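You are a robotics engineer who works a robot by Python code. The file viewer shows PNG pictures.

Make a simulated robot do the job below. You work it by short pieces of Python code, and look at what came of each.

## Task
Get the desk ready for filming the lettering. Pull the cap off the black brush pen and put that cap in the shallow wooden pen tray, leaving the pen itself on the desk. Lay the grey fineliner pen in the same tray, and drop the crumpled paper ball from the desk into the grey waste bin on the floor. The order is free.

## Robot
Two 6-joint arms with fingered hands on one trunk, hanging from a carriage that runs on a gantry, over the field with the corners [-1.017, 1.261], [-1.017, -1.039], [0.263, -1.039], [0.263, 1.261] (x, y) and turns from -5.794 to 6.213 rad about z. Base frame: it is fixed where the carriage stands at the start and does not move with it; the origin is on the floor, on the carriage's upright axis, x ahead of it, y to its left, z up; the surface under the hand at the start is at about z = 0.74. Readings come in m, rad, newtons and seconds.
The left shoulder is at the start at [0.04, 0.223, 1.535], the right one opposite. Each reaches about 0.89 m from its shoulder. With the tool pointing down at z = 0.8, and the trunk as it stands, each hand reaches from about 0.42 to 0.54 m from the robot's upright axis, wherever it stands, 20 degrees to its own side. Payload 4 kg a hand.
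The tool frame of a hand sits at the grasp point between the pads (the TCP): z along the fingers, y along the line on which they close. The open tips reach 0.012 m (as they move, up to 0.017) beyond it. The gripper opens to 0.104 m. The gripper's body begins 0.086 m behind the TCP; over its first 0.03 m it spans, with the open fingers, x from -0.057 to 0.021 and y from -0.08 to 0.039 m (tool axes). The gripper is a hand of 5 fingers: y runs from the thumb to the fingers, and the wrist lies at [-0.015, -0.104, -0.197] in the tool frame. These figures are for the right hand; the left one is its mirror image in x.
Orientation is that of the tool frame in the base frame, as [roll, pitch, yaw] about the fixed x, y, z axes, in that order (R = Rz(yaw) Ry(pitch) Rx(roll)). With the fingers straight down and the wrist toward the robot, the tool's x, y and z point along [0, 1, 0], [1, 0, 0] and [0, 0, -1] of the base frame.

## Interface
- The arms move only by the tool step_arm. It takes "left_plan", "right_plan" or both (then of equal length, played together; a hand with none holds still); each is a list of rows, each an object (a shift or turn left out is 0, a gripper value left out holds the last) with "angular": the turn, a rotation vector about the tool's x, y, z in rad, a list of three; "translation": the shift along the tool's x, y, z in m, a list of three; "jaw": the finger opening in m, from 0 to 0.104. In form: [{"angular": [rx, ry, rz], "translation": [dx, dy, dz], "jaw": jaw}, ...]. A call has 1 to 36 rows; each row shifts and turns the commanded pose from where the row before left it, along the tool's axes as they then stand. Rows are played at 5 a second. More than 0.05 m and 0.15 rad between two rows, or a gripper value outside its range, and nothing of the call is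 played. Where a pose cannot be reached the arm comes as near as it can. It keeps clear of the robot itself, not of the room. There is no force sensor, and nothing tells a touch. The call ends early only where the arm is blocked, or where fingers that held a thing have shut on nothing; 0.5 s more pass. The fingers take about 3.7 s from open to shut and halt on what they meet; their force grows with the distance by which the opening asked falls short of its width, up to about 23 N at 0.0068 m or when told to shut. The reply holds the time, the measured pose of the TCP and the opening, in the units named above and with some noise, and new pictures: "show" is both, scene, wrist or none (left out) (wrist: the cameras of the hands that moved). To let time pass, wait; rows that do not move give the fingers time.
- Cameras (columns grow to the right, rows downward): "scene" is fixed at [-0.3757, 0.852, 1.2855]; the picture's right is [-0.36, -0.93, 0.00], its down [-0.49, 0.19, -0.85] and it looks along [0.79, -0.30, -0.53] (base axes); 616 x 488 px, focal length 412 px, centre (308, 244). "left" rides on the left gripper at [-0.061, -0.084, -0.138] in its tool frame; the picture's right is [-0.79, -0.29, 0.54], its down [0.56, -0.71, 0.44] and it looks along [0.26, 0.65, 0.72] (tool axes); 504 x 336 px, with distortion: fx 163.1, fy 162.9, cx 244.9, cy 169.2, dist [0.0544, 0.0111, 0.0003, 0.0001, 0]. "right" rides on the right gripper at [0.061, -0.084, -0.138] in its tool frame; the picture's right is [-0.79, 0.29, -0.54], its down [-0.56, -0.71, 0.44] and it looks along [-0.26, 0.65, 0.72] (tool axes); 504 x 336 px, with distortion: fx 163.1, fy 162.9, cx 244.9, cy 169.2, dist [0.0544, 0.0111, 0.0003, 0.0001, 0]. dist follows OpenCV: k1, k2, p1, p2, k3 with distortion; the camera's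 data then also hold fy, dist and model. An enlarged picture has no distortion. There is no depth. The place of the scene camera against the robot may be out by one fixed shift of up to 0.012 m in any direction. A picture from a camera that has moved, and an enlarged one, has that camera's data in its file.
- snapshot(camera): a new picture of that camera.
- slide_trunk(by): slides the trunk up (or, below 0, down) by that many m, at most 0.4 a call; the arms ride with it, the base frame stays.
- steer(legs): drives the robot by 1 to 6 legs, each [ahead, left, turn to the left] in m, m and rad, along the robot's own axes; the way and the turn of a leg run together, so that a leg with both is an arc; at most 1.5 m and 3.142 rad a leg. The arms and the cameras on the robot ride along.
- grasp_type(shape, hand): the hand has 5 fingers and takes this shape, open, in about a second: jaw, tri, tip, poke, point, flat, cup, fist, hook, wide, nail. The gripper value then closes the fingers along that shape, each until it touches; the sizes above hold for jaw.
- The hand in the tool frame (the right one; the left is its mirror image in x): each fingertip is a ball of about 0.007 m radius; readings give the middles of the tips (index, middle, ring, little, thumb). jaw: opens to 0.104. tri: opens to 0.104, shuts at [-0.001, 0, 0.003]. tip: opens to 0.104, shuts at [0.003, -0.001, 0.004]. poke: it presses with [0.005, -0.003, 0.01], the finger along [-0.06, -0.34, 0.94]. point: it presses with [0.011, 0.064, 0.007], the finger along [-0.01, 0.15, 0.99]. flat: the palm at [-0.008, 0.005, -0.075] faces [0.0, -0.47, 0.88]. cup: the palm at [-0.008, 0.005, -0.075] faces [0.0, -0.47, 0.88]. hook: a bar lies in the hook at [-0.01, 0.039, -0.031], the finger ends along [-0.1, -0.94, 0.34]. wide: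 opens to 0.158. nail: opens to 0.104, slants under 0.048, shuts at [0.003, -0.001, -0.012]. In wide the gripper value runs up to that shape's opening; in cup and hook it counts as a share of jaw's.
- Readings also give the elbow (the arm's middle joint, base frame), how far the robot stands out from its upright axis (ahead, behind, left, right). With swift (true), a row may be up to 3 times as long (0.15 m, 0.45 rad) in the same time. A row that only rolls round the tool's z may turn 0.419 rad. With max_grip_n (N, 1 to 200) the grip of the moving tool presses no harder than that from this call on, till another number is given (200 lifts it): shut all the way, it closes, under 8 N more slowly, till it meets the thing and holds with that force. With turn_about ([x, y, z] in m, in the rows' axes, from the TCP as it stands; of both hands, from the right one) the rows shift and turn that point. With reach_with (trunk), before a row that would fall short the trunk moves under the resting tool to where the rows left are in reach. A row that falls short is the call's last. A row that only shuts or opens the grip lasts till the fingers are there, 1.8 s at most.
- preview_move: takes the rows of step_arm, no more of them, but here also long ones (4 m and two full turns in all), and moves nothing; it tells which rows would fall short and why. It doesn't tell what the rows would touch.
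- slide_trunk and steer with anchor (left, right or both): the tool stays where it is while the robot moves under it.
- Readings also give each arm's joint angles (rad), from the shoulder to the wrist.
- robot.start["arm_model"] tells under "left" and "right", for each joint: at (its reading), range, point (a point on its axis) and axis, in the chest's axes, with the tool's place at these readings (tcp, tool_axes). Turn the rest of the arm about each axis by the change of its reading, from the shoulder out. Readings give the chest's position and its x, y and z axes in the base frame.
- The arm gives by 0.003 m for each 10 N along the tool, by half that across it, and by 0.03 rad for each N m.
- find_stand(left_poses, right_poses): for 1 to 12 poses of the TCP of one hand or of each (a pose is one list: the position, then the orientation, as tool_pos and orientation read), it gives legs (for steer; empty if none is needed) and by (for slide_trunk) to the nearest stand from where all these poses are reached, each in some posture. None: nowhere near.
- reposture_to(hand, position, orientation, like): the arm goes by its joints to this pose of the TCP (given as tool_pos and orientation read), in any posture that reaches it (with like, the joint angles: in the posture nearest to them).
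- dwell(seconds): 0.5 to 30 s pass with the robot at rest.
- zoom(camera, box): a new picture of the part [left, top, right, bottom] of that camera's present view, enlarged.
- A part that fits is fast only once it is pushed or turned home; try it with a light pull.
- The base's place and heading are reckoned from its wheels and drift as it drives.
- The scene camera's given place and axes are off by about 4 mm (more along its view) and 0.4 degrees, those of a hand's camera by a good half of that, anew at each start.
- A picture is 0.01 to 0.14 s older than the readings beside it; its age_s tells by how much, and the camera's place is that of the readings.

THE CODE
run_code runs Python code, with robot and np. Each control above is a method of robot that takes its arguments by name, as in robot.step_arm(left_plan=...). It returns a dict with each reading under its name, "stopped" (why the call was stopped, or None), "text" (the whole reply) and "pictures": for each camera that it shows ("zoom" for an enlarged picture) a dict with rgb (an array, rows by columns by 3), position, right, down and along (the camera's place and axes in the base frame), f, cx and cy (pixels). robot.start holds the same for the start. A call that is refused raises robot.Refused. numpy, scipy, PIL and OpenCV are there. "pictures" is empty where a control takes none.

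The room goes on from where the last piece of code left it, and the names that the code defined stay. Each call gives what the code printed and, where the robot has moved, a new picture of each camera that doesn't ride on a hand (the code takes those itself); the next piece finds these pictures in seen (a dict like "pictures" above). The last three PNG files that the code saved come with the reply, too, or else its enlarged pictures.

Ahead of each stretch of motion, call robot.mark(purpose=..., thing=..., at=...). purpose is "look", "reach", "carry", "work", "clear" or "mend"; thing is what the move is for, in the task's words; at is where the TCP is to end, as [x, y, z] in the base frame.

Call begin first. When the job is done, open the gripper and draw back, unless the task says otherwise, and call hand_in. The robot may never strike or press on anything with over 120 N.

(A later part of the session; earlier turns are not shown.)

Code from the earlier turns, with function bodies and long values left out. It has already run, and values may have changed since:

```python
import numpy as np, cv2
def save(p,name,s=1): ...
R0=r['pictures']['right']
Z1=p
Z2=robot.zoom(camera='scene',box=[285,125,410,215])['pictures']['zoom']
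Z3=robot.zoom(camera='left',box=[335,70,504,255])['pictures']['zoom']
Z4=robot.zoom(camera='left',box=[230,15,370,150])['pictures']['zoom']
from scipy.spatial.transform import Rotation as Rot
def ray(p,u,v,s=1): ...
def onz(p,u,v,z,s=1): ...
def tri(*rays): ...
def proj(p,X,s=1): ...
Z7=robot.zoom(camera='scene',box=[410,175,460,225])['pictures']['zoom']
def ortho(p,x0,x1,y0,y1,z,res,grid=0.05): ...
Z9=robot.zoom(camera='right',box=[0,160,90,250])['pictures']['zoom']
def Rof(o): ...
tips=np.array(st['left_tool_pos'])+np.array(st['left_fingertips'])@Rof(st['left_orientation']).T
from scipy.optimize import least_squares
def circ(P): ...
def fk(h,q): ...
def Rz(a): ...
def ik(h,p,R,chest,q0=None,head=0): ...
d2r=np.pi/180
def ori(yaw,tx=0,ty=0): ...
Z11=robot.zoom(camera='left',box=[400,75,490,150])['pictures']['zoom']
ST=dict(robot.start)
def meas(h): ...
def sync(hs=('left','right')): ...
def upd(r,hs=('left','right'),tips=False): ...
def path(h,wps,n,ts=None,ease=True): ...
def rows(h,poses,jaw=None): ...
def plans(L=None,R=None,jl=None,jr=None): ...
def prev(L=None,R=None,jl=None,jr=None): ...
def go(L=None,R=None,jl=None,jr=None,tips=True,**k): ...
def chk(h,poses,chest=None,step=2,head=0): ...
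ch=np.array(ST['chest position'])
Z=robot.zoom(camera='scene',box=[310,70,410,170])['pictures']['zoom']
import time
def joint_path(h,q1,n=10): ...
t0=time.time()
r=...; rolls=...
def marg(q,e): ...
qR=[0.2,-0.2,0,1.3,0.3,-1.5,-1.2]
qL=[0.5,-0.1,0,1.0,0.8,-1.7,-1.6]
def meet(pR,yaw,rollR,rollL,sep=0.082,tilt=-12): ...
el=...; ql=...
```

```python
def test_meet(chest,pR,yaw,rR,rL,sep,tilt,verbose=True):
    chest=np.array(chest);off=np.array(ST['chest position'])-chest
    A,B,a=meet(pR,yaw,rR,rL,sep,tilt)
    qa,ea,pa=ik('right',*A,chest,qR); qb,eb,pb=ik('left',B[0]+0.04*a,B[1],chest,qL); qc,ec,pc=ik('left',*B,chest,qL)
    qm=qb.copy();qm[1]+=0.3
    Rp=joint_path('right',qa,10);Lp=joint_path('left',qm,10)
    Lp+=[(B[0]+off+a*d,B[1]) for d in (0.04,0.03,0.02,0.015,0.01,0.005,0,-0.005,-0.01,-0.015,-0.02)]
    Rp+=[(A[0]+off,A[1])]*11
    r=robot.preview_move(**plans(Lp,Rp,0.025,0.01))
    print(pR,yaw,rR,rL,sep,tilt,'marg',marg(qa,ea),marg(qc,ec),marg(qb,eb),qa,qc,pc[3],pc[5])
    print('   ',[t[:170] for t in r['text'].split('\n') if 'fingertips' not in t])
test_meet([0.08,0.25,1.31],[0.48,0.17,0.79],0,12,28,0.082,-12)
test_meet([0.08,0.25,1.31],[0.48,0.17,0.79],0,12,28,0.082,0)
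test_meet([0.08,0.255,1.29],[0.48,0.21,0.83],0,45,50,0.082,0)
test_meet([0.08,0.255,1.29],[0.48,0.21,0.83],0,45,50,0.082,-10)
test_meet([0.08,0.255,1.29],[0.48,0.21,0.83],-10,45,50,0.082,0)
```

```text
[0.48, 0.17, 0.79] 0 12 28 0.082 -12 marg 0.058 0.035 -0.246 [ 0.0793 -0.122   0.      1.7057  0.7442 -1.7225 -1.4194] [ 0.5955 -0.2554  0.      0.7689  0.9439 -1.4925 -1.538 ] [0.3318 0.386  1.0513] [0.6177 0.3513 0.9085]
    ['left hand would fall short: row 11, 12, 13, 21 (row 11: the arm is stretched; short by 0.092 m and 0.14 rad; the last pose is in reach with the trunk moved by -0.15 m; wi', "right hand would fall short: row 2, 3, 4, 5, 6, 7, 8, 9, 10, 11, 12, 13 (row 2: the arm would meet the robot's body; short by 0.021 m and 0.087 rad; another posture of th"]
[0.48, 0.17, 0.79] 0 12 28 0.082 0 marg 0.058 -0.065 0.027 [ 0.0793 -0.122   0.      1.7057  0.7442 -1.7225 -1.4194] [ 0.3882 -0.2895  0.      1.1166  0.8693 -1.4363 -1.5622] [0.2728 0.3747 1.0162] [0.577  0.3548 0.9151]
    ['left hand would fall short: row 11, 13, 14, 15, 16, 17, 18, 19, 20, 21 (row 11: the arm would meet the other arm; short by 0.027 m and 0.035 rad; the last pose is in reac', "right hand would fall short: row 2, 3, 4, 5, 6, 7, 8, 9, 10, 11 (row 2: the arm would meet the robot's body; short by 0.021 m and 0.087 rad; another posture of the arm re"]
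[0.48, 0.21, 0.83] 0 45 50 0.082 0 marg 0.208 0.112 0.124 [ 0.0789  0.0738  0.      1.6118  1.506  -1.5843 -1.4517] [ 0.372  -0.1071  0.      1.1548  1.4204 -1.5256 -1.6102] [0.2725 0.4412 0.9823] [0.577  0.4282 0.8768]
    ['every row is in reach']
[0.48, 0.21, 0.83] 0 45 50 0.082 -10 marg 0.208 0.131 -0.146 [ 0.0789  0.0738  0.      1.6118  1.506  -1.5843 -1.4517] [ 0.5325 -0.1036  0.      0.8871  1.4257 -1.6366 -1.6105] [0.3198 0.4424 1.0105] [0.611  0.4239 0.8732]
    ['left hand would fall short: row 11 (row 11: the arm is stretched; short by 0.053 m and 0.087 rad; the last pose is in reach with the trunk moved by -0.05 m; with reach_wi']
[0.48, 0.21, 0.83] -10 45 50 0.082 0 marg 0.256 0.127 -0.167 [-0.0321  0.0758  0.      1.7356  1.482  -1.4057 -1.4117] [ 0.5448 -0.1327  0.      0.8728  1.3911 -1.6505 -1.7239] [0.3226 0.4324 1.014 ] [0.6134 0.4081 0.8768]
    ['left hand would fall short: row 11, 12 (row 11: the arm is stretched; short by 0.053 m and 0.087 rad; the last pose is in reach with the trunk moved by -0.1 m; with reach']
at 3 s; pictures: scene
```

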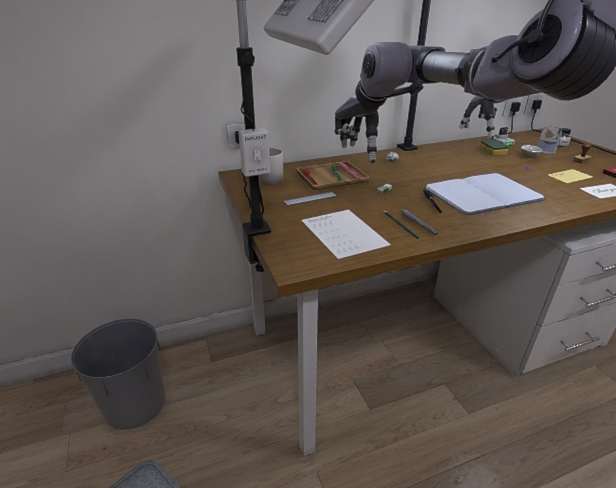

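```python
sync()
test_meet([0.045,0.255,1.29],[0.45,0.20,0.83],0,45,50,0.070,0)
R_=path('right',[([0.458,-0.112,0.85],ori(74))],16)
L_=path('left',[([0.405,0.405,0.905],ori(-35)),([0.385,0.385,0.875],ori(-90))],16)
chk('right',R_,step=3);chk('left',L_,step=3);prev(L_,R_,0.032,0.022)
for c in ([0.0135,0.0195,1.41],[0.0135,0.0195,1.29],[0.03,0.14,1.29],[0.045,0.255,1.29]):
    q,e,pts=ik('left',*L_[-1],np.array(c),qL);print(c,marg(q,e),q,pts[3])
for c in ([0.0135,0.0195,1.41],[0.0135,0.0195,1.29]):
    q,e,pts=ik('right',*R_[-1],np.array(c),qR);print(c,marg(q,e),q,pts[3])
```

```text
[0.45, 0.2, 0.83] 0 45 50 0.07 0 marg 0.208 0.082 0.14 [ 0.0948  0.0997  0.      1.5902  1.5318 -1.5846 -1.4574] [ 0.3478 -0.1297  0.      1.187   1.3981 -1.5208 -1.6012] [0.2297 0.4334 0.9795] [0.535  0.4182 0.8768]
    ['every row is in reach']
0 [ 0.6122 -0.0839  0.9092] [ 0.4725 -0.2606  0.      0.617  -0.5118 -0.4939  0.3843] 0.0 el [ 0.2318 -0.1149  1.254 ] wr [ 0.5083 -0.1027  1.1065]
3 [ 0.5868 -0.0886  0.8995] [ 0.383  -0.2387  0.      0.8083 -0.1602 -0.5672 -0.1188] 0.0 el [ 0.2065 -0.1222  1.2375] wr [ 0.489  -0.1282  1.0967]
6 [ 0.5505 -0.0952  0.8855] [ 0.305  -0.185   0.      0.965   0.2067 -0.7173 -0.6514] 0.0 el [ 0.184  -0.1403  1.2228] wr [ 0.4685 -0.1615  1.0828]
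9 [ 0.5115 -0.1023  0.8706] [ 0.2661 -0.1235  0.      1.0215  0.4569 -0.8922 -1.0683] 0.0 el [ 0.1725 -0.1611  1.2148] wr [ 0.4543 -0.1909  1.0679]
12 [ 0.4779 -0.1084  0.8577] [ 0.2589 -0.0826  0.      1.0077  0.5811 -1.039  -1.3626] 0.0 el [ 0.1706 -0.1751  1.2125] wr [ 0.4468 -0.2091  1.055 ]
15 [ 0.458 -0.112  0.85 ] [ 0.2625 -0.0664  0.      0.9805  0.6199 -1.1213 -1.5223] 0.0 el [ 0.1718 -0.1807  1.2126] wr [ 0.4436 -0.2165  1.0473]
0 [0.4378 0.4146 0.9594] [-0.1758  0.3773  0.      1.6519  0.3809 -0.8241 -0.0111] 0.0 el [0.0273 0.3692 1.216 ] wr [0.3339 0.4337 1.1565]
3 [0.4237 0.4117 0.9356] [-0.1808  0.4159  0.      1.5956  0.6159 -0.7905 -0.3337] 0.0 el [0.0266 0.3815 1.2212] wr [0.3261 0.452  1.1328]
6 [0.4076 0.4063 0.9091] [-0.1444  0.4545  0.      1.4912  0.9194 -0.8479 -0.8009] 0.0 el [0.0389 0.3935 1.226 ] wr [0.3263 0.4735 1.1063]
9 [0.3956 0.3988 0.8904] [-0.0274  0.4648  0.      1.3159  1.1296 -1.0769 -1.329 ] 0.0 el [0.0753 0.3967 1.2279] wr [0.3486 0.4933 1.0876]
12 [0.3879 0.3906 0.8788] [ 0.1106  0.424   0.      1.1306  1.1115 -1.3156 -1.7164] 0.0 el [0.1182 0.384  1.2279] wr [0.3792 0.4957 1.076 ]
15 [0.385 0.385 0.875] [ 0.1952  0.3861  0.      1.022   1.0346 -1.4423 -1.9234] 0.0 el [0.145  0.372  1.2294] wr [0.4    0.4894 1.0722]
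left_plan 16 max step 0.011 0.148
right_plan 16 max step 0.0142 0.107
right hand would fall short: row 2, 3, 4, 5, 6, 7, 8, 9, 10, 11, 12, 13, 14, 15, 16 (row 2: the arm would meet the robot's body; short by 0.007 m and 0.052 rad; another posture of the arm reaches the last pose; with reach_with the robot looks for a place from which the rows are in reach)
left fingertips at the last pose, as now bent (base frame): [[0.374, 0.326, 0.872], [0.395, 0.325, 0.871], [0.411, 0.391, 0.93], [0.427, 0.394, 0.937], [0.385, 0.444, 0.873]]
right fingertips at the last pose, as now bent (base frame): [[0.464, -0.054, 0.847], [0.484, -0.059, 0.846], [0.481, -0.127, 0.905], [0.496, -0.134, 0.912], [0.442, -0.17, 0.848]]
[0.0135, 0.0195, 1.41] 0.203 [ 0.0123  0.5743  0.      1.6091  1.2208 -1.5939 -1.5273] [0.0873 0.4294 1.1215]
[0.0135, 0.0195, 1.29] 0.212 [-0.0261  0.855   0.      1.9271  1.4982 -1.5757 -1.231 ] [0.0778 0.5021 1.0634]
[0.03, 0.14, 1.29] 0.09 [-0.0238  0.4367  0.      2.1647  1.1462 -1.8201 -1.0499] [0.0928 0.5085 0.9775]
[0.045, 0.255, 1.29] -0.37 [-0.0562 -0.0881  0.      2.2323  0.6976 -2.0071 -1.1979] [0.0959 0.4477 0.9461]
[0.0135, 0.0195, 1.41] 0.079 [ 0.1327 -0.1011  0.      1.5629  0.5173 -1.5051 -1.2717] [ 0.1288 -0.1688  1.0747]
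[0.0135, 0.0195, 1.29] 0.042 [ 0.1742 -0.1379  0.      1.8974  0.4979 -1.8348 -1.0898] [ 0.1424 -0.1563  0.9596]
at 3 s; pictures: scene
```

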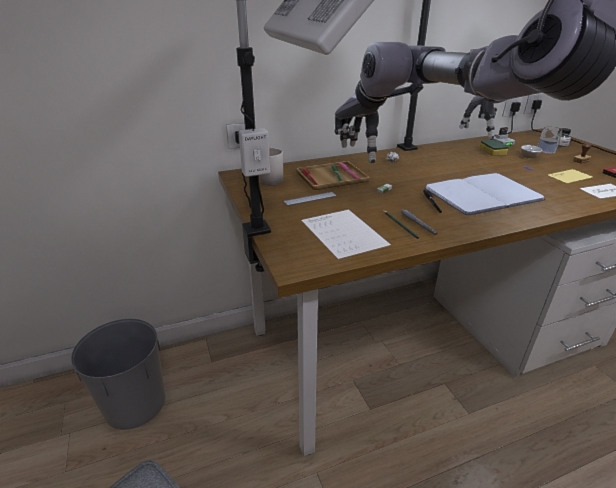

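```python
R_=path('right',[([0.57,-0.108,0.885],ori(28)),([0.458,-0.112,0.83],ori(74))],14)
L_=path('left',[([0.45,0.40,0.87],ori(-48))],14)
chk('right',R_,step=2);chk('left',L_,step=4);prev(L_,R_,0.032,0.022)
for c in ([0.0135,0.0195,1.41],[0.0135,0.0195,1.30],[0.03,0.14,1.30],[0.045,0.255,1.30]):
    q,e,pts=ik('left',*L_[-1],np.array(c),qL);print(c,marg(q,e),q,pts[3])
for c in ([0.0135,0.0195,1.41],[0.0135,0.0195,1.30]):
    q,e,pts=ik('right',*R_[-1],np.array(c),qR);print(c,marg(q,e),q,pts[3])
```

```text
0 [ 0.6126 -0.0864  0.9086] [ 0.4746 -0.2555  0.      0.6176 -0.4876 -0.4922  0.3554] 0.0 el [ 0.2326 -0.1166  1.254 ] wr [ 0.509  -0.1062  1.1058]
2 [ 0.5978 -0.0972  0.9001] [ 0.4232 -0.2243  0.      0.745  -0.181  -0.541  -0.0607] 0.0 el [ 0.2189 -0.127   1.2428] wr [ 0.4988 -0.1336  1.0974]
4 [ 0.5753 -0.1072  0.8878] [ 0.3776 -0.1731  0.      0.8521  0.1491 -0.6428 -0.5156] 0.0 el [ 0.2066 -0.1443  1.2324] wr [ 0.4871 -0.165   1.0851]
6 [ 0.547  -0.1096  0.8731] [ 0.3455 -0.1296  0.      0.898   0.38   -0.7559 -0.8748] 0.0 el [ 0.1975 -0.1591  1.2255] wr [ 0.4747 -0.1864  1.0704]
8 [ 0.5162 -0.1111  0.8577] [ 0.3273 -0.094   0.      0.8985  0.5335 -0.8683 -1.1669] 0.0 el [ 0.1923 -0.1712  1.2216] wr [ 0.4633 -0.2023  1.055 ]
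10 [ 0.4871 -0.1118  0.8436] [ 0.3202 -0.0719  0.      0.8708  0.6177 -0.9629 -1.3937] 0.0 el [ 0.1903 -0.1788  1.2201] wr [ 0.4534 -0.2117  1.041 ]
12 [ 0.4648 -0.112   0.8331] [ 0.3183 -0.0623  0.      0.8386  0.6519 -1.026  -1.5457] 0.0 el [ 0.1897 -0.1821  1.2196] wr [ 0.4459 -0.2157  1.0305]
13 [ 0.458 -0.112  0.83 ] [ 0.3181 -0.0605  0.      0.8274  0.658  -1.0434 -1.5889] 0.0 el [ 0.1897 -0.1827  1.2195] wr [ 0.4436 -0.2165  1.0273]
0 [0.4408 0.4145 0.9608] [-0.1674  0.3729  0.      1.6489  0.3704 -0.8298 -0.0003] 0.0 el [0.0299 0.3678 1.2153] wr [0.3368 0.4327 1.1579]
4 [0.4435 0.4103 0.9344] [-0.1129  0.3968  0.      1.5374  0.6275 -0.8126 -0.3812] 0.0 el [0.0478 0.3754 1.2175] wr [0.3465 0.4521 1.1316]
8 [0.447  0.4047 0.8996] [ 0.0093  0.4066  0.      1.3219  0.9241 -0.8862 -0.9055] 0.0 el [0.0867 0.3786 1.2205] wr [0.3675 0.4741 1.0968]
12 [0.4497 0.4005 0.8732] [ 0.1479  0.3918  0.      1.0797  1.0589 -0.9872 -1.2902] 0.0 el [0.1303 0.3739 1.2262] wr [0.3884 0.4865 1.0705]
13 [0.45 0.4  0.87] [ 0.1689  0.3887  0.      1.0426  1.0693 -1.0002 -1.3378] 0.0 el [0.1368 0.3729 1.2274] wr [0.3913 0.4877 1.0672]
left_plan 14 max step 0.009 0.079
right_plan 14 max step 0.0173 0.12
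every row is in reach
left fingertips at the last pose, as now bent (base frame): [[0.481, 0.349, 0.867], [0.497, 0.362, 0.866], [0.465, 0.422, 0.925], [0.475, 0.434, 0.932], [0.41, 0.444, 0.868]]
right fingertips at the last pose, as now bent (base frame): [[0.463, -0.054, 0.828], [0.484, -0.059, 0.827], [0.481, -0.127, 0.886], [0.496, -0.134, 0.893], [0.441, -0.17, 0.829]]
[0.0135, 0.0195, 1.41] 0.348 [-0.013   0.5524  0.      1.6096  1.0509 -1.1641 -0.9173] [0.0799 0.423  1.1167]
[0.0135, 0.0195, 1.3] 0.294 [-0.0581  0.7794  0.      1.9113  1.1631 -1.2199 -0.6289] [0.0695 0.4843 1.0538]
[0.03, 0.14, 1.3] 0.192 [-0.0482  0.3372  0.      2.1168  0.7497 -1.4987 -0.5684] [0.0846 0.4768 0.9742]
[0.045, 0.255, 1.3] -0.052 [-0.0346 -0.2323  0.      2.1499  0.2594 -1.6851 -0.8099] [0.1036 0.3987 0.9643]
[0.0135, 0.0195, 1.41] 0.085 [ 0.1388 -0.0953  0.      1.4923  0.5261 -1.449  -1.3037] [ 0.1309 -0.1708  1.0749]
[0.0135, 0.0195, 1.3] 0.051 [ 0.1519 -0.1286  0.      1.8262  0.4975 -1.7529 -1.1357] [ 0.1351 -0.1594  0.9672]
at 3 s; pictures: scene
```

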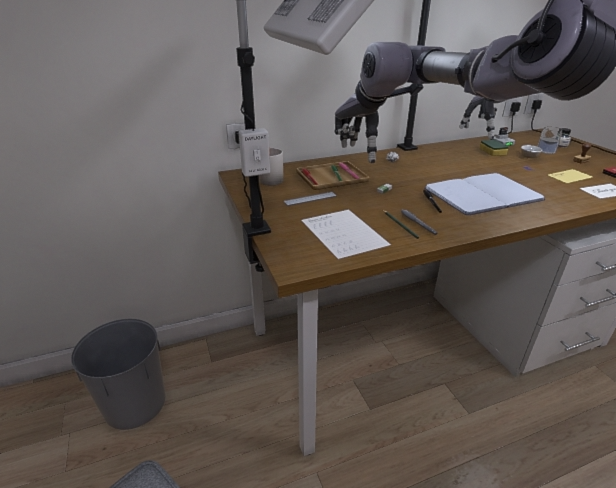

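```python
L_=path('left',[([0.436,0.404,0.912],ori(-16,-2)),([0.435,0.395,0.86],ori(-62,-8))],14)
for c in ([0.0135,0.0195,1.536],[0.045,0.255,1.30]):
    q,e,pts=ik('left',*L_[-1],np.array(c),qL);print(c,marg(q,e),q,pts[3],pts[5])
r=prev(L_,R_,0.032,0.022)
if 'every row' in r['text'] and marg(q,e)>0.02:
    robot.mark(purpose='reach',thing='black brush pen',at=[0.49,0.123,0.755])
    r=go(L_,R_,0.032,0.022)
    if not r['stopped']:
        r=upd(robot.slide_trunk(by=-0.236,anchor='both'),tips=True); print(r['text'].split('\n')[-2:])
    save(robot.snapshot(camera='right')['pictures']['right'],'r.png',2)
    save(robot.snapshot(camera='left')['pictures']['left'],'l.png',2)
```

```text
[0.0135, 0.0195, 1.536] 0.083 [ 0.3079  0.4236  0.      0.7271  1.3253 -1.1555 -1.8242] [0.1774 0.3839 1.2462] [0.3868 0.5176 1.0408]
[0.045, 0.255, 1.3] 0.133 [-0.0922 -0.0472  0.      2.161   0.6349 -1.633  -0.9099] [0.0835 0.4617 0.9549] [0.3868 0.5176 1.0408]
left_plan 14 max step 0.0117 0.118
right_plan 14 max step 0.0173 0.12
every row is in reach
left fingertips at the last pose, as now bent (base frame): [[0.453, 0.338, 0.865], [0.472, 0.346, 0.864], [0.451, 0.419, 0.913], [0.464, 0.43, 0.92], [0.407, 0.446, 0.85]]
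right fingertips at the last pose, as now bent (base frame): [[0.463, -0.054, 0.828], [0.484, -0.059, 0.827], [0.481, -0.127, 0.886], [0.496, -0.134, 0.893], [0.441, -0.17, 0.829]]
t 6.5 stopped: None chest [0.0136, 0.0195, 1.5363] base [0.0111, 0.022, -0.005]
left [0.4362 0.3939 0.8597] err [ 1.2 -1.1 -0.3] rot [-0.0013  0.0004  0.0023] w 0.0328 q [0.307, 0.421, 0.0, 0.735, 1.321, -1.154, -1.817] elbow [0.1784, 0.3845, 1.2428]
   tips [[-0.0079, 0.0221, 0.0045], [0.0102, 0.0224, 0.0038], [0.0259, -0.0071, -0.0542], [0.0423, -0.0101, -0.0615], [0.0004, -0.0227, 0.0023]]
right [ 0.4587 -0.1113  0.8312] err [0.7 0.7 1.2] rot [ 0.001  -0.0024 -0.0033] w 0.022 q [0.314, -0.058, 0.0, 0.84, 0.658, -1.049, -1.585] elbow [0.1871, -0.1836, 1.216]
   tips [[0.0076, 0.0173, 0.0039], [-0.0092, 0.0176, 0.0042], [-0.026, -0.0065, -0.0547], [-0.0424, -0.0105, -0.0625], [-0.0002, -0.0188, 0.0031]]
t 10.5 stopped: None chest [0.0128, 0.0207, 1.3004] base [0.0111, 0.022, -0.005]
left [0.4354 0.3954 0.8602] err [0.4 0.4 0.2] rot [-0.0023  0.0022  0.0023] w 0.0328 q [-0.073, 0.848, 0.0, 1.812, 1.491, -1.185, -1.0] elbow [0.0678, 0.5034, 1.0703]
   tips [[-0.0079, 0.0221, 0.0045], [0.0102, 0.0224, 0.0038], [0.0259, -0.0071, -0.0542], [0.0423, -0.0101, -0.0615], [0.0004, -0.0227, 0.0023]]
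right [ 0.4586 -0.113   0.8314] err [ 0.6 -1.   1.4] rot [ 0.0013 -0.0014 -0.0043] w 0.022 q [0.154, -0.124, 0.0, 1.829, 0.503, -1.752, -1.131] elbow [0.1354, -0.1623, 0.9654]
   tips [[0.0076, 0.0173, 0.0039], [-0.0092, 0.0176, 0.0042], [-0.026, -0.0065, -0.0547], [-0.0424, -0.0105, -0.0625], [-0.0002, -0.0188, 0.0031]]
['chest position: [0.0128, 0.0207, 1.3004]', 'chest axes: [[1.0, 0.0, 0.0], [0.0, 1.0, 0.0], [0.0, 0.0, 1.0]]']
at 11 s; pictures: scene, r.png, l.png
```

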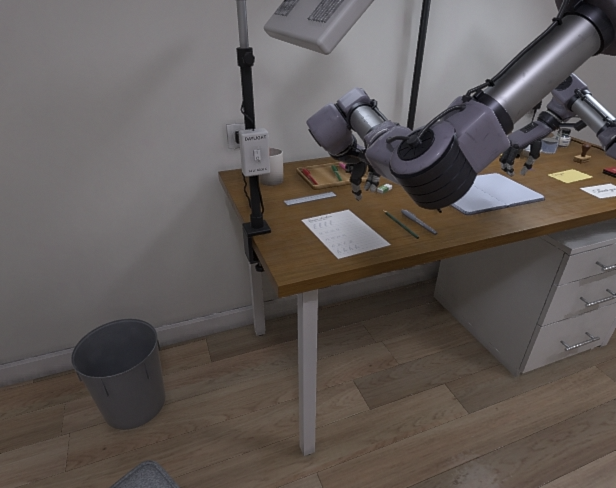

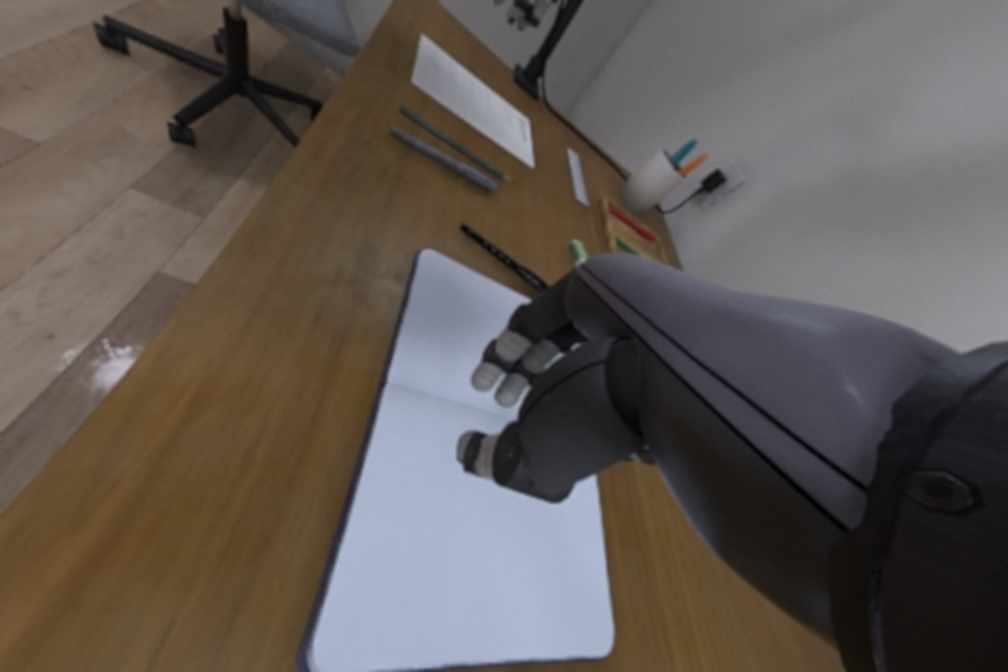

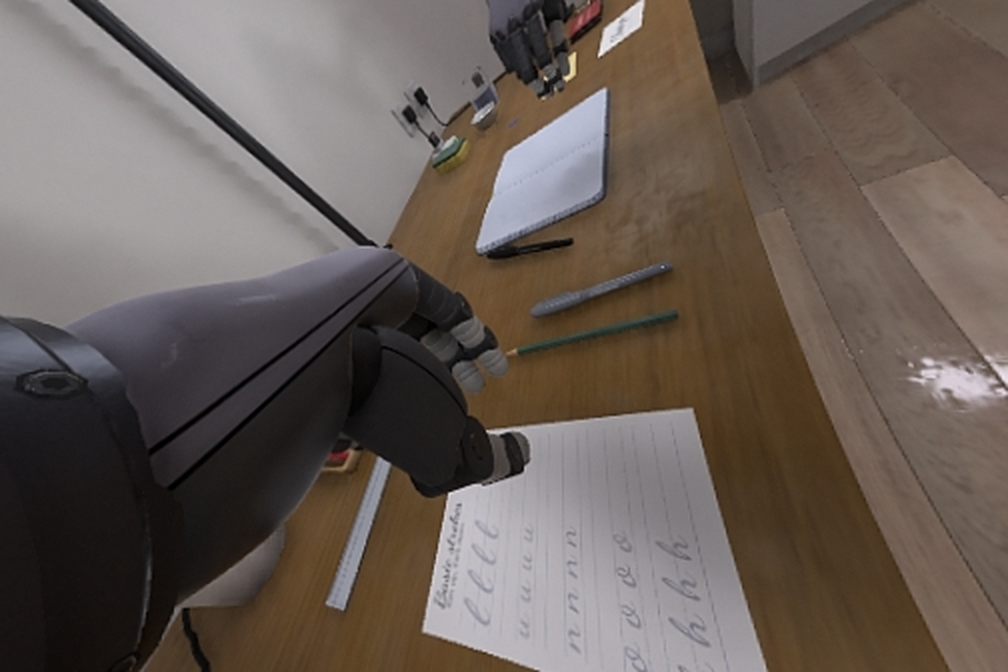

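```python
def zm(cam,box,name=None,s=2):
    p=robot.zoom(camera=cam,box=[int(round(b)) for b in box])['pictures']['zoom']
    if name: save(p,name,s)
    return p
def snap(cam,name=None,s=2):
    p=robot.snapshot(camera=cam)['pictures'][cam]
    if name: save(p,name,s)
    return p
R1=snap('right');L1=snap('left')
ZR1=zm('right',[180,40,310,160],'a.png');ZL1=zm('left',[230,100,360,220],'b.png');ZRc=zm('right',[20,0,200,100])
robot.mark(purpose='reach',thing='black brush pen',at=[0.49,0.122,0.83])
r=robot.steer(legs=[[0.031,0.235,0]],anchor='left');upd(r);print(r['text'].split('\n')[-1]);sync(['right'])
ZR2=zm('right',[190,170,330,290],'c.png')
```

```text
t 15.9 stopped: None chest [0.043, 0.2571, 1.3017] base [0.0444, 0.2587, 0.0]
left [0.4358 0.3959 0.8601] err [0.8 0.9 0.1] rot [ 0.      0.     -0.0007] w 0.0328 q [-0.087, -0.052, 0.0, 2.155, 0.628, -1.634, -0.911] elbow [0.0845, 0.4641, 0.9533]
right [0.4893 0.1235 0.8307] err [ 31.3 235.5   0.7] rot [ 0.0015 -0.0004 -0.0043] w 0.022 q [0.154, -0.122, 0.0, 1.827, 0.504, -1.751, -1.133] elbow [0.1655, 0.0741, 0.968]
chest axes: [[1.0, -0.0015, -0.0001], [0.0015, 1.0, 0.0001], [0.0001, -0.0001, 1.0]]
at 16 s; pictures: scene, a.png, b.png, c.png
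```

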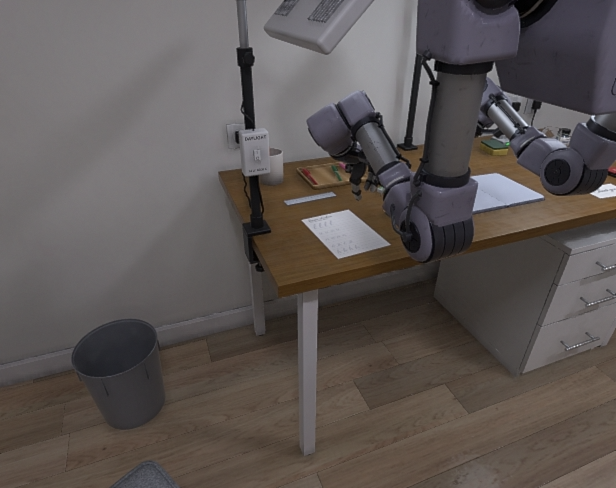

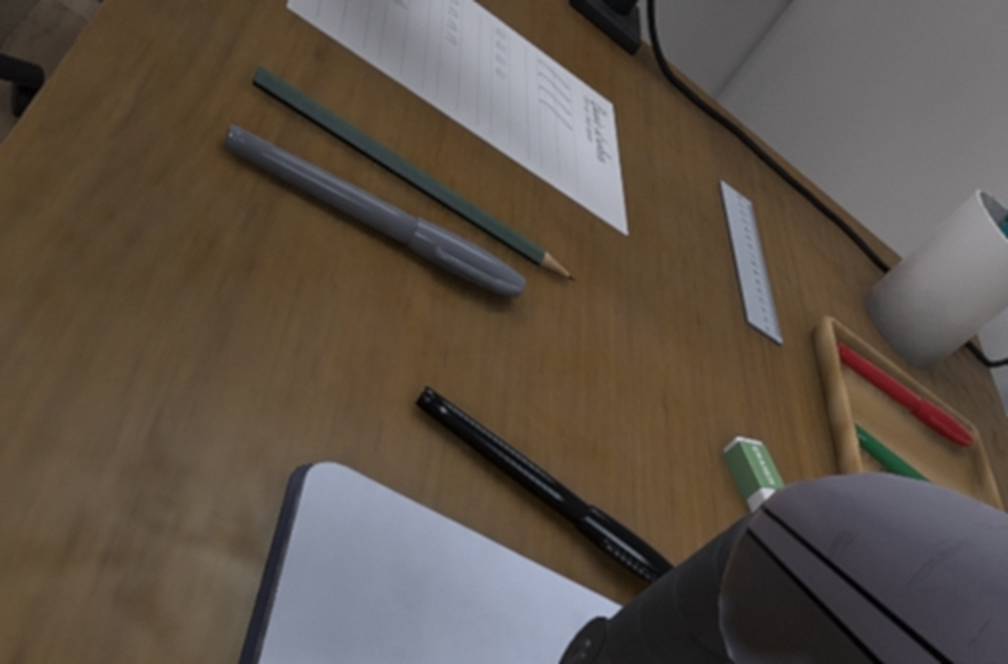

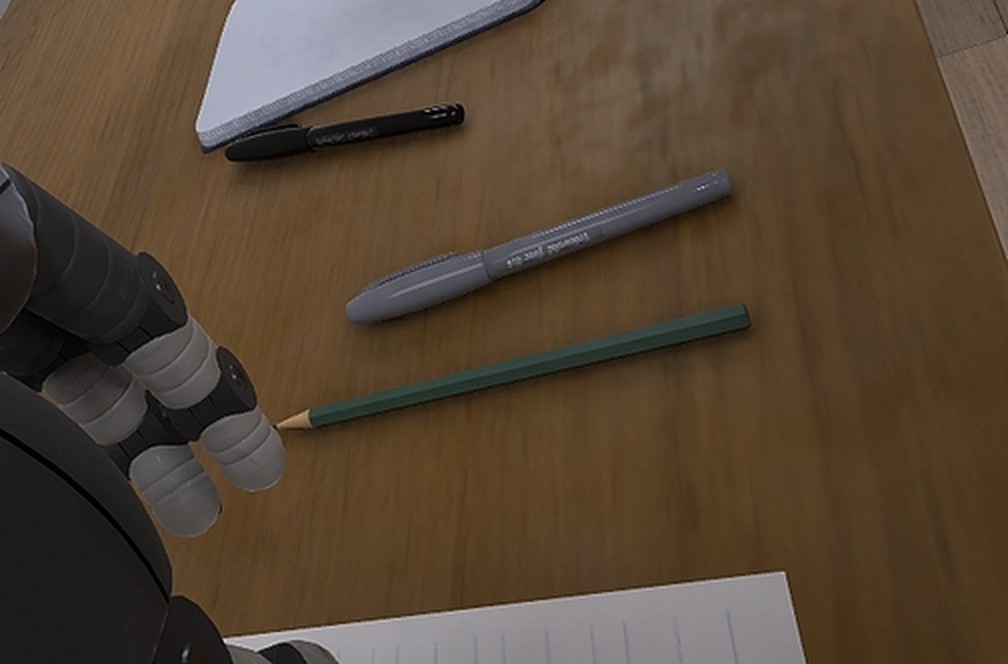

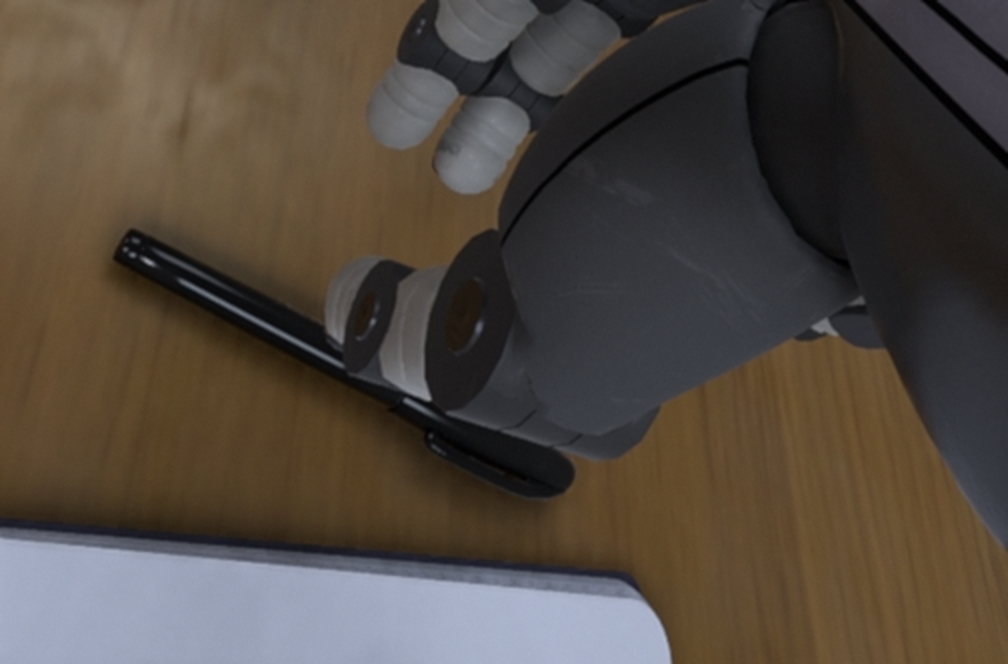

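```python
print('black end',tri(ray(ZR1,421,395,2),ray(ZL1,464,113,2),ray(Z11,752,580,2)))
print('black end +now',tri(ray(ZR1,421,395,2),ray(ZL1,464,113,2),ray(Z11,752,580,2),ray(ZR2,121,244,2)))
print('black joint',tri(ray(ZR1,584,516,2),ray(ZL1,307,139,2),ray(Z11,446,285,2),ray(Z9,87,455,2)))
print('black cap',tri(ray(ZL1,226,152,2),ray(Z11,277,122,2),ray(Z9,568,212,2)))
print('paper',tri(ray(ZR1,628,236,2),ray(Z3,112,373,2)))
print('paper2',tri(ray(ZR1,287,6,2),ray(ZL1,784,572,2)))
print('pencil tip',tri(ray(ZR1,575,279,2),ray(Z3,272,337,2)))
print('grey end',tri(ray(ZR1,227,135,2),ray(ZL1,729,182,2),ray(Z3,726,553,2)))
print('grey joint',tri(ray(ZR1,413,233,2),ray(ZL1,487,265,2),ray(Z3,505,405,2)))
print('grey cap',tri(ray(ZR1,521,286,2),ray(ZL1,348,311,2),ray(Z3,392,328,2)))
print('now',onz(ZR2,121,244,0.746,2),onz(ZR2,560,478,0.7475,2))
def tipsW(h):
    p,R=meas(h);return p+np.array(ST[h+'_fingertips'])@R.T
print(proj(ZR2,tipsW('right'),2))
ZL2=zm('left',[230,100,360,220],'b.png');print(proj(ZL2,tipsW('left'),2))
```

```text
black end (array([0.4623, 0.1294, 0.7439]), [0.0013, 0.0018, 0.0006])
black end +now (array([0.4624, 0.129 , 0.7437]), [0.0013, 0.0018, 0.0007, 0.0005])
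black joint (array([0.5405, 0.1085, 0.7471]), [0.0013, 0.0027, 0.0011, 0.0036])
black cap (array([0.5946, 0.0939, 0.7484]), [0.0023, 0.0013, 0.0029])
paper (array([0.5756, 0.3648, 0.7392]), [0.0012, 0.0012])
paper2 (array([0.3652, 0.3502, 0.7406]), [0.0006, 0.0006])
pencil tip (array([0.5358, 0.2779, 0.7434]), [0.0009, 0.0009])
grey end (array([0.3646, 0.216 , 0.7443]), [0.0004, 0.0009, 0.0005])
grey joint (array([0.4455, 0.2256, 0.7462]), [0.0014, 0.0008, 0.0011])
grey cap (array([0.5017, 0.2329, 0.7492]), [0.0004, 0.0008, 0.0009])
now [0.462  0.1277 0.746 ] [0.5934 0.0917 0.7475]
[[393.2152  96.3743]
 [460.1914 140.3792]
 [746.8227 203.7492]
 [873.8171 272.5132]
 [367.263  283.4215]]
[[ 256.6937  470.4607]
 [ 185.5282  514.3173]
 [ -76.7911  600.2101]
 [-195.9277  661.6727]
 [ 290.7275  690.9801]]
at 16 s; pictures: b.png
```

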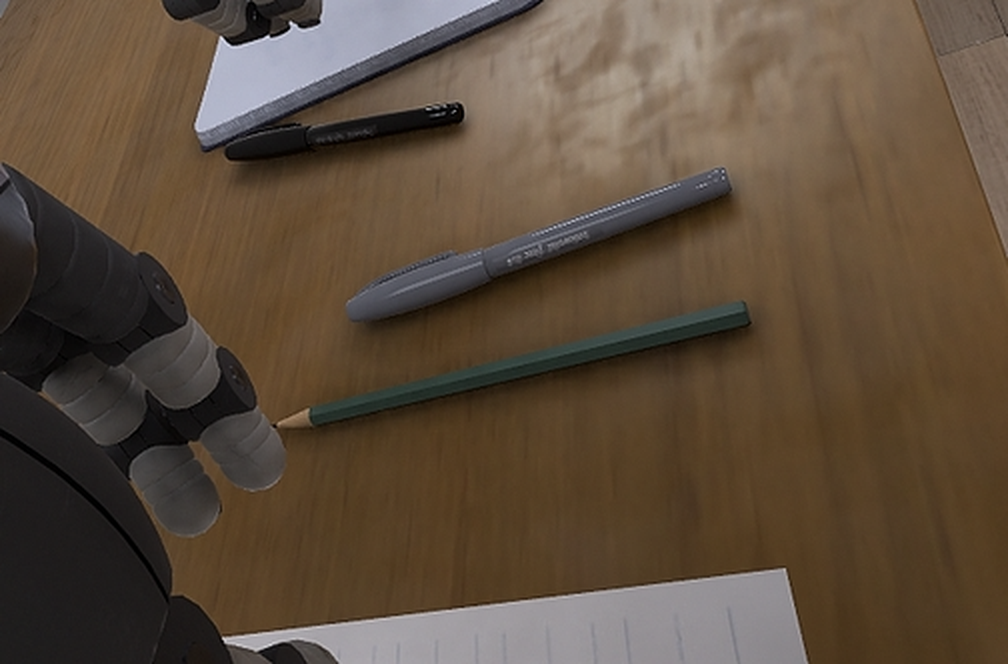

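```python
def cor(p,c):
    q=dict(p);M=np.array([p['right'],p['down'],p['along']]).T
    q['position']=np.array(p['position'])+M@c[:3];M=M@Rot.from_rotvec(c[3:]).as_matrix()
    q['right'],q['down'],q['along']=M.T;return q
TR=tipsW('right');TL=tipsW('left')
obs={
'bend':[('r',ZR1,421,395,2),('l',ZL1,464,113,2),('l',Z11,752,582,2),('r',ZR2,121,244,2),('s',Z7,542,539,1.5)],
'bcap':[('l',ZL1,226,152,2),('l',Z11,277,122,2),('r',Z9,568,212,2)],
'bjoint':[('r',ZR1,584,516,2),('l',ZL1,307,139,2),('l',Z11,446,285,2),('r',Z9,87,455,2)],
'paper':[('r',ZR1,628,236,2),('l',Z3,112,373,2),('s',Z2,501,704,1.6)],
'paper2':[('r',ZR1,287,6,2),('l',ZL1,784,572,2),('s',Z1,176,460,1)],
'ptip':[('r',ZR1,575,279,2),('l',Z3,272,337,2),('s',Z1,129,269,1)],
'gend':[('r',ZR1,227,135,2),('l',ZL1,729,182,2),('l',Z3,726,554,2),('s',Z1,424,399,1)],
'gjoint':[('r',ZR1,413,233,2),('l',ZL1,487,265,2),('l',Z3,505,405,2)],
'gcap':[('r',ZR1,521,286,2),('l',ZL1,348,311,2),('l',Z3,394,330,2)],
'ruler':[('r',ZR1,782,344,2),('l',Z3,54,279,2),('s',Z2,404,594,1.6)],
'ball':[('s',Z2,847,287,1.6),('l',Z4,709,109,2),('r',R0,402,222,2)],
'tFR':[('s',Z2,662,445,1.6),('l',Z4,582,403,2),('r',R0,127,159,2)],
'tBR':[('s',Z2,497,320,1.6),('l',Z4,450,301,2),('r',R0,272,108,2)],
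'tBL':[('s',Z2,91,377,1.6),('l',Z4,217,489,2)],
'tFL':[('s',Z2,225,517,1.6),('l',Z4,291,620,2),('r',ZR1,827,316,2)]}
known=[(TR[0],('r',ZR2,402,113,2)),(TR[1],('r',ZR2,469,158,2)),(TL[0],('l',ZL2,252,457,2)),(TL[1],('l',ZL2,183,500,2)),(tips[0],('s',Z2,533,183,1.6)),(tips[1],('s',Z2,468,192,1.6)),(tips[4],('s',Z2,685,309,1.6))]
def unpack(x): return {'l':x[:6],'r':x[6:12],'s':x[12:18]}
def res(x):
    c=unpack(x);o=[]
    for k,v in obs.items():
        rs=[ray(cor(p,c[n]),u,w,s) for n,p,u,w,s in v];X=tri(*rs)[0]
        for oo,d in rs:o+=list(np.cross(X-oo,d)/(0.002 if k[0]=='t' or k=='ball' else 0.0008))
    for X,(n,p,u,w,s) in known:
        oo,d=ray(cor(p,c[n]),u,w,s);o+=list(np.cross(X-oo,d)/0.001)
    return np.r_[o,x/np.array(([0.0022]*3+[0.004]*3)*2+[0.006]*3+[0.007]*3)]
f=least_squares(res,np.zeros(18),x_scale=0.001);CC=unpack(f.x);print(CC)
PT={}
for k,v in obs.items():
    PT[k],e=tri(*[ray(cor(p,CC[n]),u,w,s) for n,p,u,w,s in v]);print(k,PT[k],e)
d=PT['bcap']-PT['bend'];print(np.linalg.norm(d),np.degrees(np.arctan2(d[1],d[0])))
```

```text
{'l': array([ 0.0012,  0.0033, -0.0007,  0.0091,  0.0015,  0.0001]), 'r': array([ 0.0013, -0.0022,  0.0046,  0.0011, -0.0138, -0.0007]), 's': array([-0.0081,  0.0081, -0.0014,  0.0026,  0.0052, -0.0015])}
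bend [0.4599 0.13   0.7441] [0.0008, 0.0019, 0.0009, 0.0019, 0.0004]
bcap [0.5933 0.0934 0.7499] [0.0007, 0.0009, 0.0003]
bjoint [0.5386 0.1085 0.7473] [0.0022, 0.0022, 0.0007, 0.0007]
paper [0.5725 0.3638 0.7379] [0.0026, 0.0016, 0.0014]
paper2 [0.3626 0.3506 0.7384] [0.0007, 0.0008, 0.0002]
ptip [0.5328 0.277  0.7423] [0.0018, 0.0014, 0.0008]
gend [0.3623 0.2156 0.7431] [0.0004, 0.0007, 0.001, 0.0005]
gjoint [0.4433 0.2249 0.7451] [0.0001, 0.0002, 0.0002]
gcap [0.4987 0.2321 0.748 ] [0.0015, 0.0014, 0.0002]
ruler [0.6829 0.3559 0.7352] [0.0082, 0.0071, 0.0026]
ball [0.8678 0.0416 0.7596] [0.002, 0.0026, 0.0011]
tFR [0.7331 0.2112 0.7561] [0.0017, 0.0015, 0.0013]
tBR [0.8876 0.2122 0.7582] [0.0022, 0.0027, 0.0009]
tBL [0.9015 0.4057 0.7515] [0.0002, 0.0002]
tFL [0.7331 0.4078 0.7524] [0.0024, 0.0038, 0.0051]
0.1385067915968664 -15.29977762694218
at 16 s; pictures: none, as the robot has not moved
```

```python
del obs['ruler'],obs['tFL'][2]
f=least_squares(res,np.zeros(18),x_scale=0.001,loss='soft_l1');CC=unpack(f.x);print(CC)
for k,v in obs.items():
    PT[k],e=tri(*[ray(cor(p,CC[n]),u,w,s) for n,p,u,w,s in v]);print(k,PT[k],e)
d=PT['bcap']-PT['bend'];d/=np.linalg.norm(d);G=PT['bend']+0.034*d;G[2]=0.7512;print(G)
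RG=ori(74.7,-1.5)
R_=path('right',[(G+[0,0,0.03],RG),(G,RG)],9)
robot.mark(purpose='reach',thing='black brush pen',at=G.tolist())
r=go(R=R_)
ZR3=zm('right',[195,165,305,255],'a.png')
L3=snap('left');u,v=proj(L3,G)[0];ZL3=zm('left',[u-35,v-25,u+35,v+22],'b.png')
```

```text
{'l': array([ 0.0005,  0.0023,  0.0016,  0.0028,  0.0026, -0.0022]), 'r': array([-0.0014, -0.0033,  0.0022, -0.0017, -0.0019, -0.0007]), 's': array([-0.0067,  0.0028,  0.0061, -0.0009,  0.0046, -0.0006])}
bend [0.4609 0.1313 0.7438] [0.0005, 0.0015, 0.001, 0.0003, 0.0004]
bcap [0.5948 0.0948 0.7478] [0.0009, 0.0006, 0.0004]
bjoint [0.54   0.1102 0.7465] [0.0008, 0.0019, 0.0007, 0.0005]
paper [0.5733 0.3645 0.739 ] [0.0002, 0.0005, 0.0003]
paper2 [0.3642 0.3509 0.7396] [0.0002, 0.0004, 0.0003]
ptip [0.5337 0.2782 0.7431] [0.0002, 0.0001, 0.0002]
gend [0.3636 0.2168 0.7438] [0.0004, 0.0006, 0.0008, 0.0005]
gjoint [0.4443 0.2266 0.7457] [0.0005, 0.0001, 0.0004]
gcap [0.4997 0.2339 0.7486] [0.0003, 0.0007, 0.0005]
ball [0.8731 0.0411 0.7553] [0.0009, 0.0009, 0.0003]
tFR [0.7349 0.2121 0.7539] [0.001, 0.0002, 0.0008]
tBR [0.8907 0.2128 0.7551] [0.0004, 0.0008, 0.0008]
tBL [0.893  0.4079 0.7536] [0.0002, 0.0002]
tFL [0.7355 0.4079 0.7524] [0.0004, 0.0004]
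[0.4937 0.1224 0.7512]
t 18.0 stopped: None chest [0.0432, 0.2568, 1.3018] base [0.0444, 0.2587, 0.0]
right [0.4922 0.1221 0.7522] err [-1.4617 -0.2501  1.    ] rot [-0.0006  0.0002  0.0004] w 0.0224 q [0.147, -0.08, 0.0, 1.581, 0.562, -1.534, -1.267] elbow [0.1639, 0.0601, 0.9641]
   tips [[0.0076, 0.0173, 0.0039], [-0.0092, 0.0176, 0.0042], [-0.026, -0.0065, -0.0547], [-0.0424, -0.0105, -0.0625], [-0.0002, -0.0188, 0.0031]]
at 18 s; pictures: scene, a.png, b.png
```

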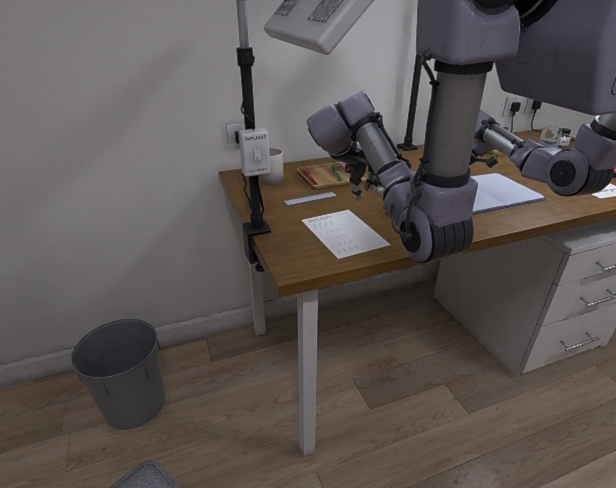

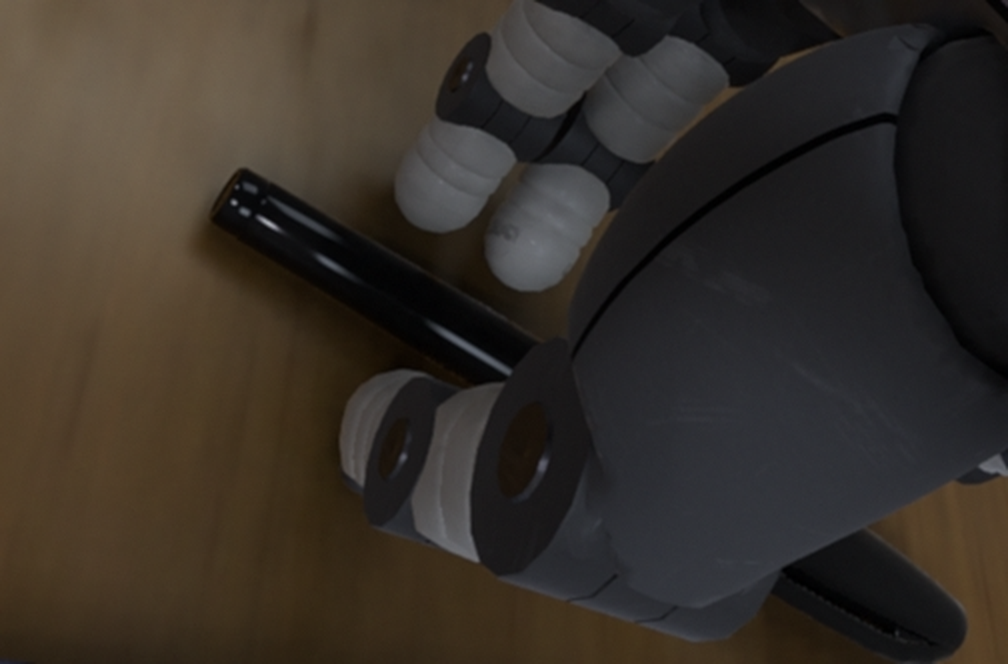

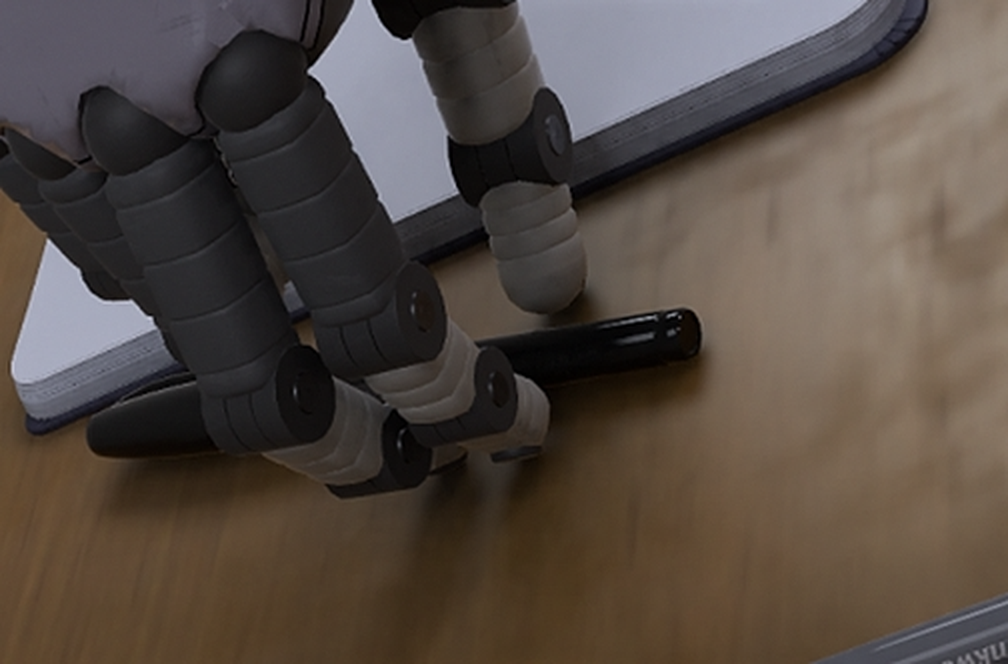

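```python
G2=G+[0,0,-0.0026]
robot.mark(purpose='reach',thing='black brush pen',at=G2.tolist())
r=go(R=[(G2,RG),(G2,RG),(G2,RG)],jr=[None,None,0.0],max_grip_n=10)
ZR4=zm('right',[195,165,305,255],'a.png')
ZL4=zm('left',[u-35,v-25,u+35,v+22],'b.png')
```

```text
t 20.3 stopped: None chest [0.0444, 0.2563, 1.3008] base [0.0445, 0.2587, 0.0]
right [0.4951 0.1201 0.7526] err [ 1.4383 -2.2501  4.    ] rot [-0.01   -0.0004  0.0004] w 0.0014 q [0.15, -0.08, 0.0, 1.58, 0.557, -1.536, -1.267] elbow [0.1645, 0.0617, 0.9675]
   tips [[0.0063, 0.0052, 0.0045], [-0.0102, 0.0049, 0.0043], [-0.0263, -0.0068, -0.0619], [-0.0418, -0.0099, -0.066], [0.0015, -0.0147, 0.0026]]
at 20 s; pictures: scene, a.png, b.png
```

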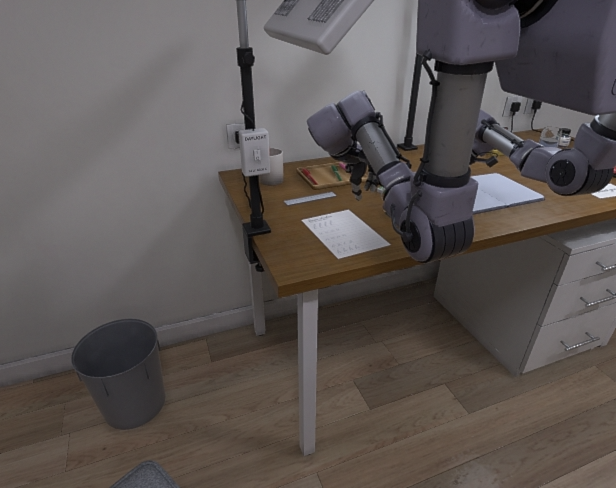

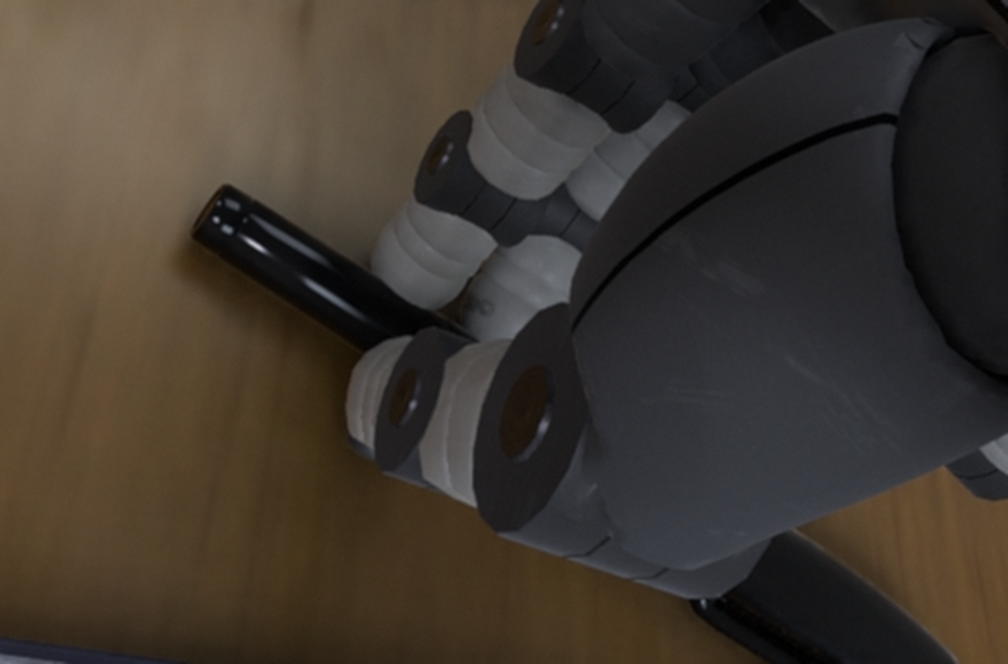

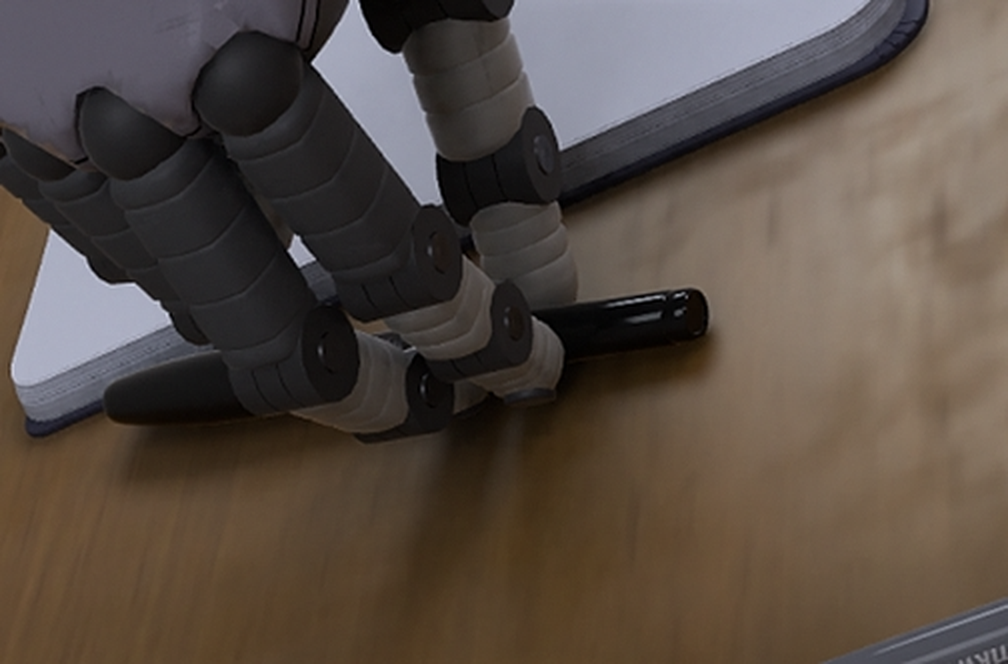

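```python
def tri2(*o): return tri(*[ray(cor(p,CC[n]),a,b,s) for n,p,a,b,s in o])
def intool(h,X):
    p,R=meas(h);return R.T@(X-p)
X,e=tri2(('r',ZR4,208,210,2),('l',ZL4,698,311,2));print(X,e,intool('right',X))
robot.mark(purpose='carry',thing='black brush pen',at=[0.45,0.20,0.83])
r=go(R=[(G2+[0,0,z],RG) for z in (0.005,0.012,0.02,0.028)])
ZR5=zm('right',[195,165,315,275],'a.png')
ZL5=zm('left',[u-40,v-35,u+30,v+12],'b.png')
```

```text
[0.4592 0.1273 0.7445] [0.0009, 0.0009] [ 0.0366 -0.0026  0.0079]
t 21.5 stopped: None chest [0.0448, 0.2559, 1.302] base [0.0444, 0.2587, 0.0]
right [0.4925 0.1216 0.7763] err [-1.1617 -0.7501 -0.3   ] rot [-0.0028 -0.0003  0.0004] w 0.0009 q [0.145, -0.086, 0.0, 1.663, 0.557, -1.602, -1.225] elbow [0.1633, 0.0638, 0.9622]
   tips [[0.0063, 0.0052, 0.0045], [-0.0102, 0.0049, 0.0043], [-0.0269, -0.0047, -0.0651], [-0.0436, -0.0076, -0.0699], [0.0015, -0.0147, 0.0026]]
at 22 s; pictures: scene, a.png, b.png
```

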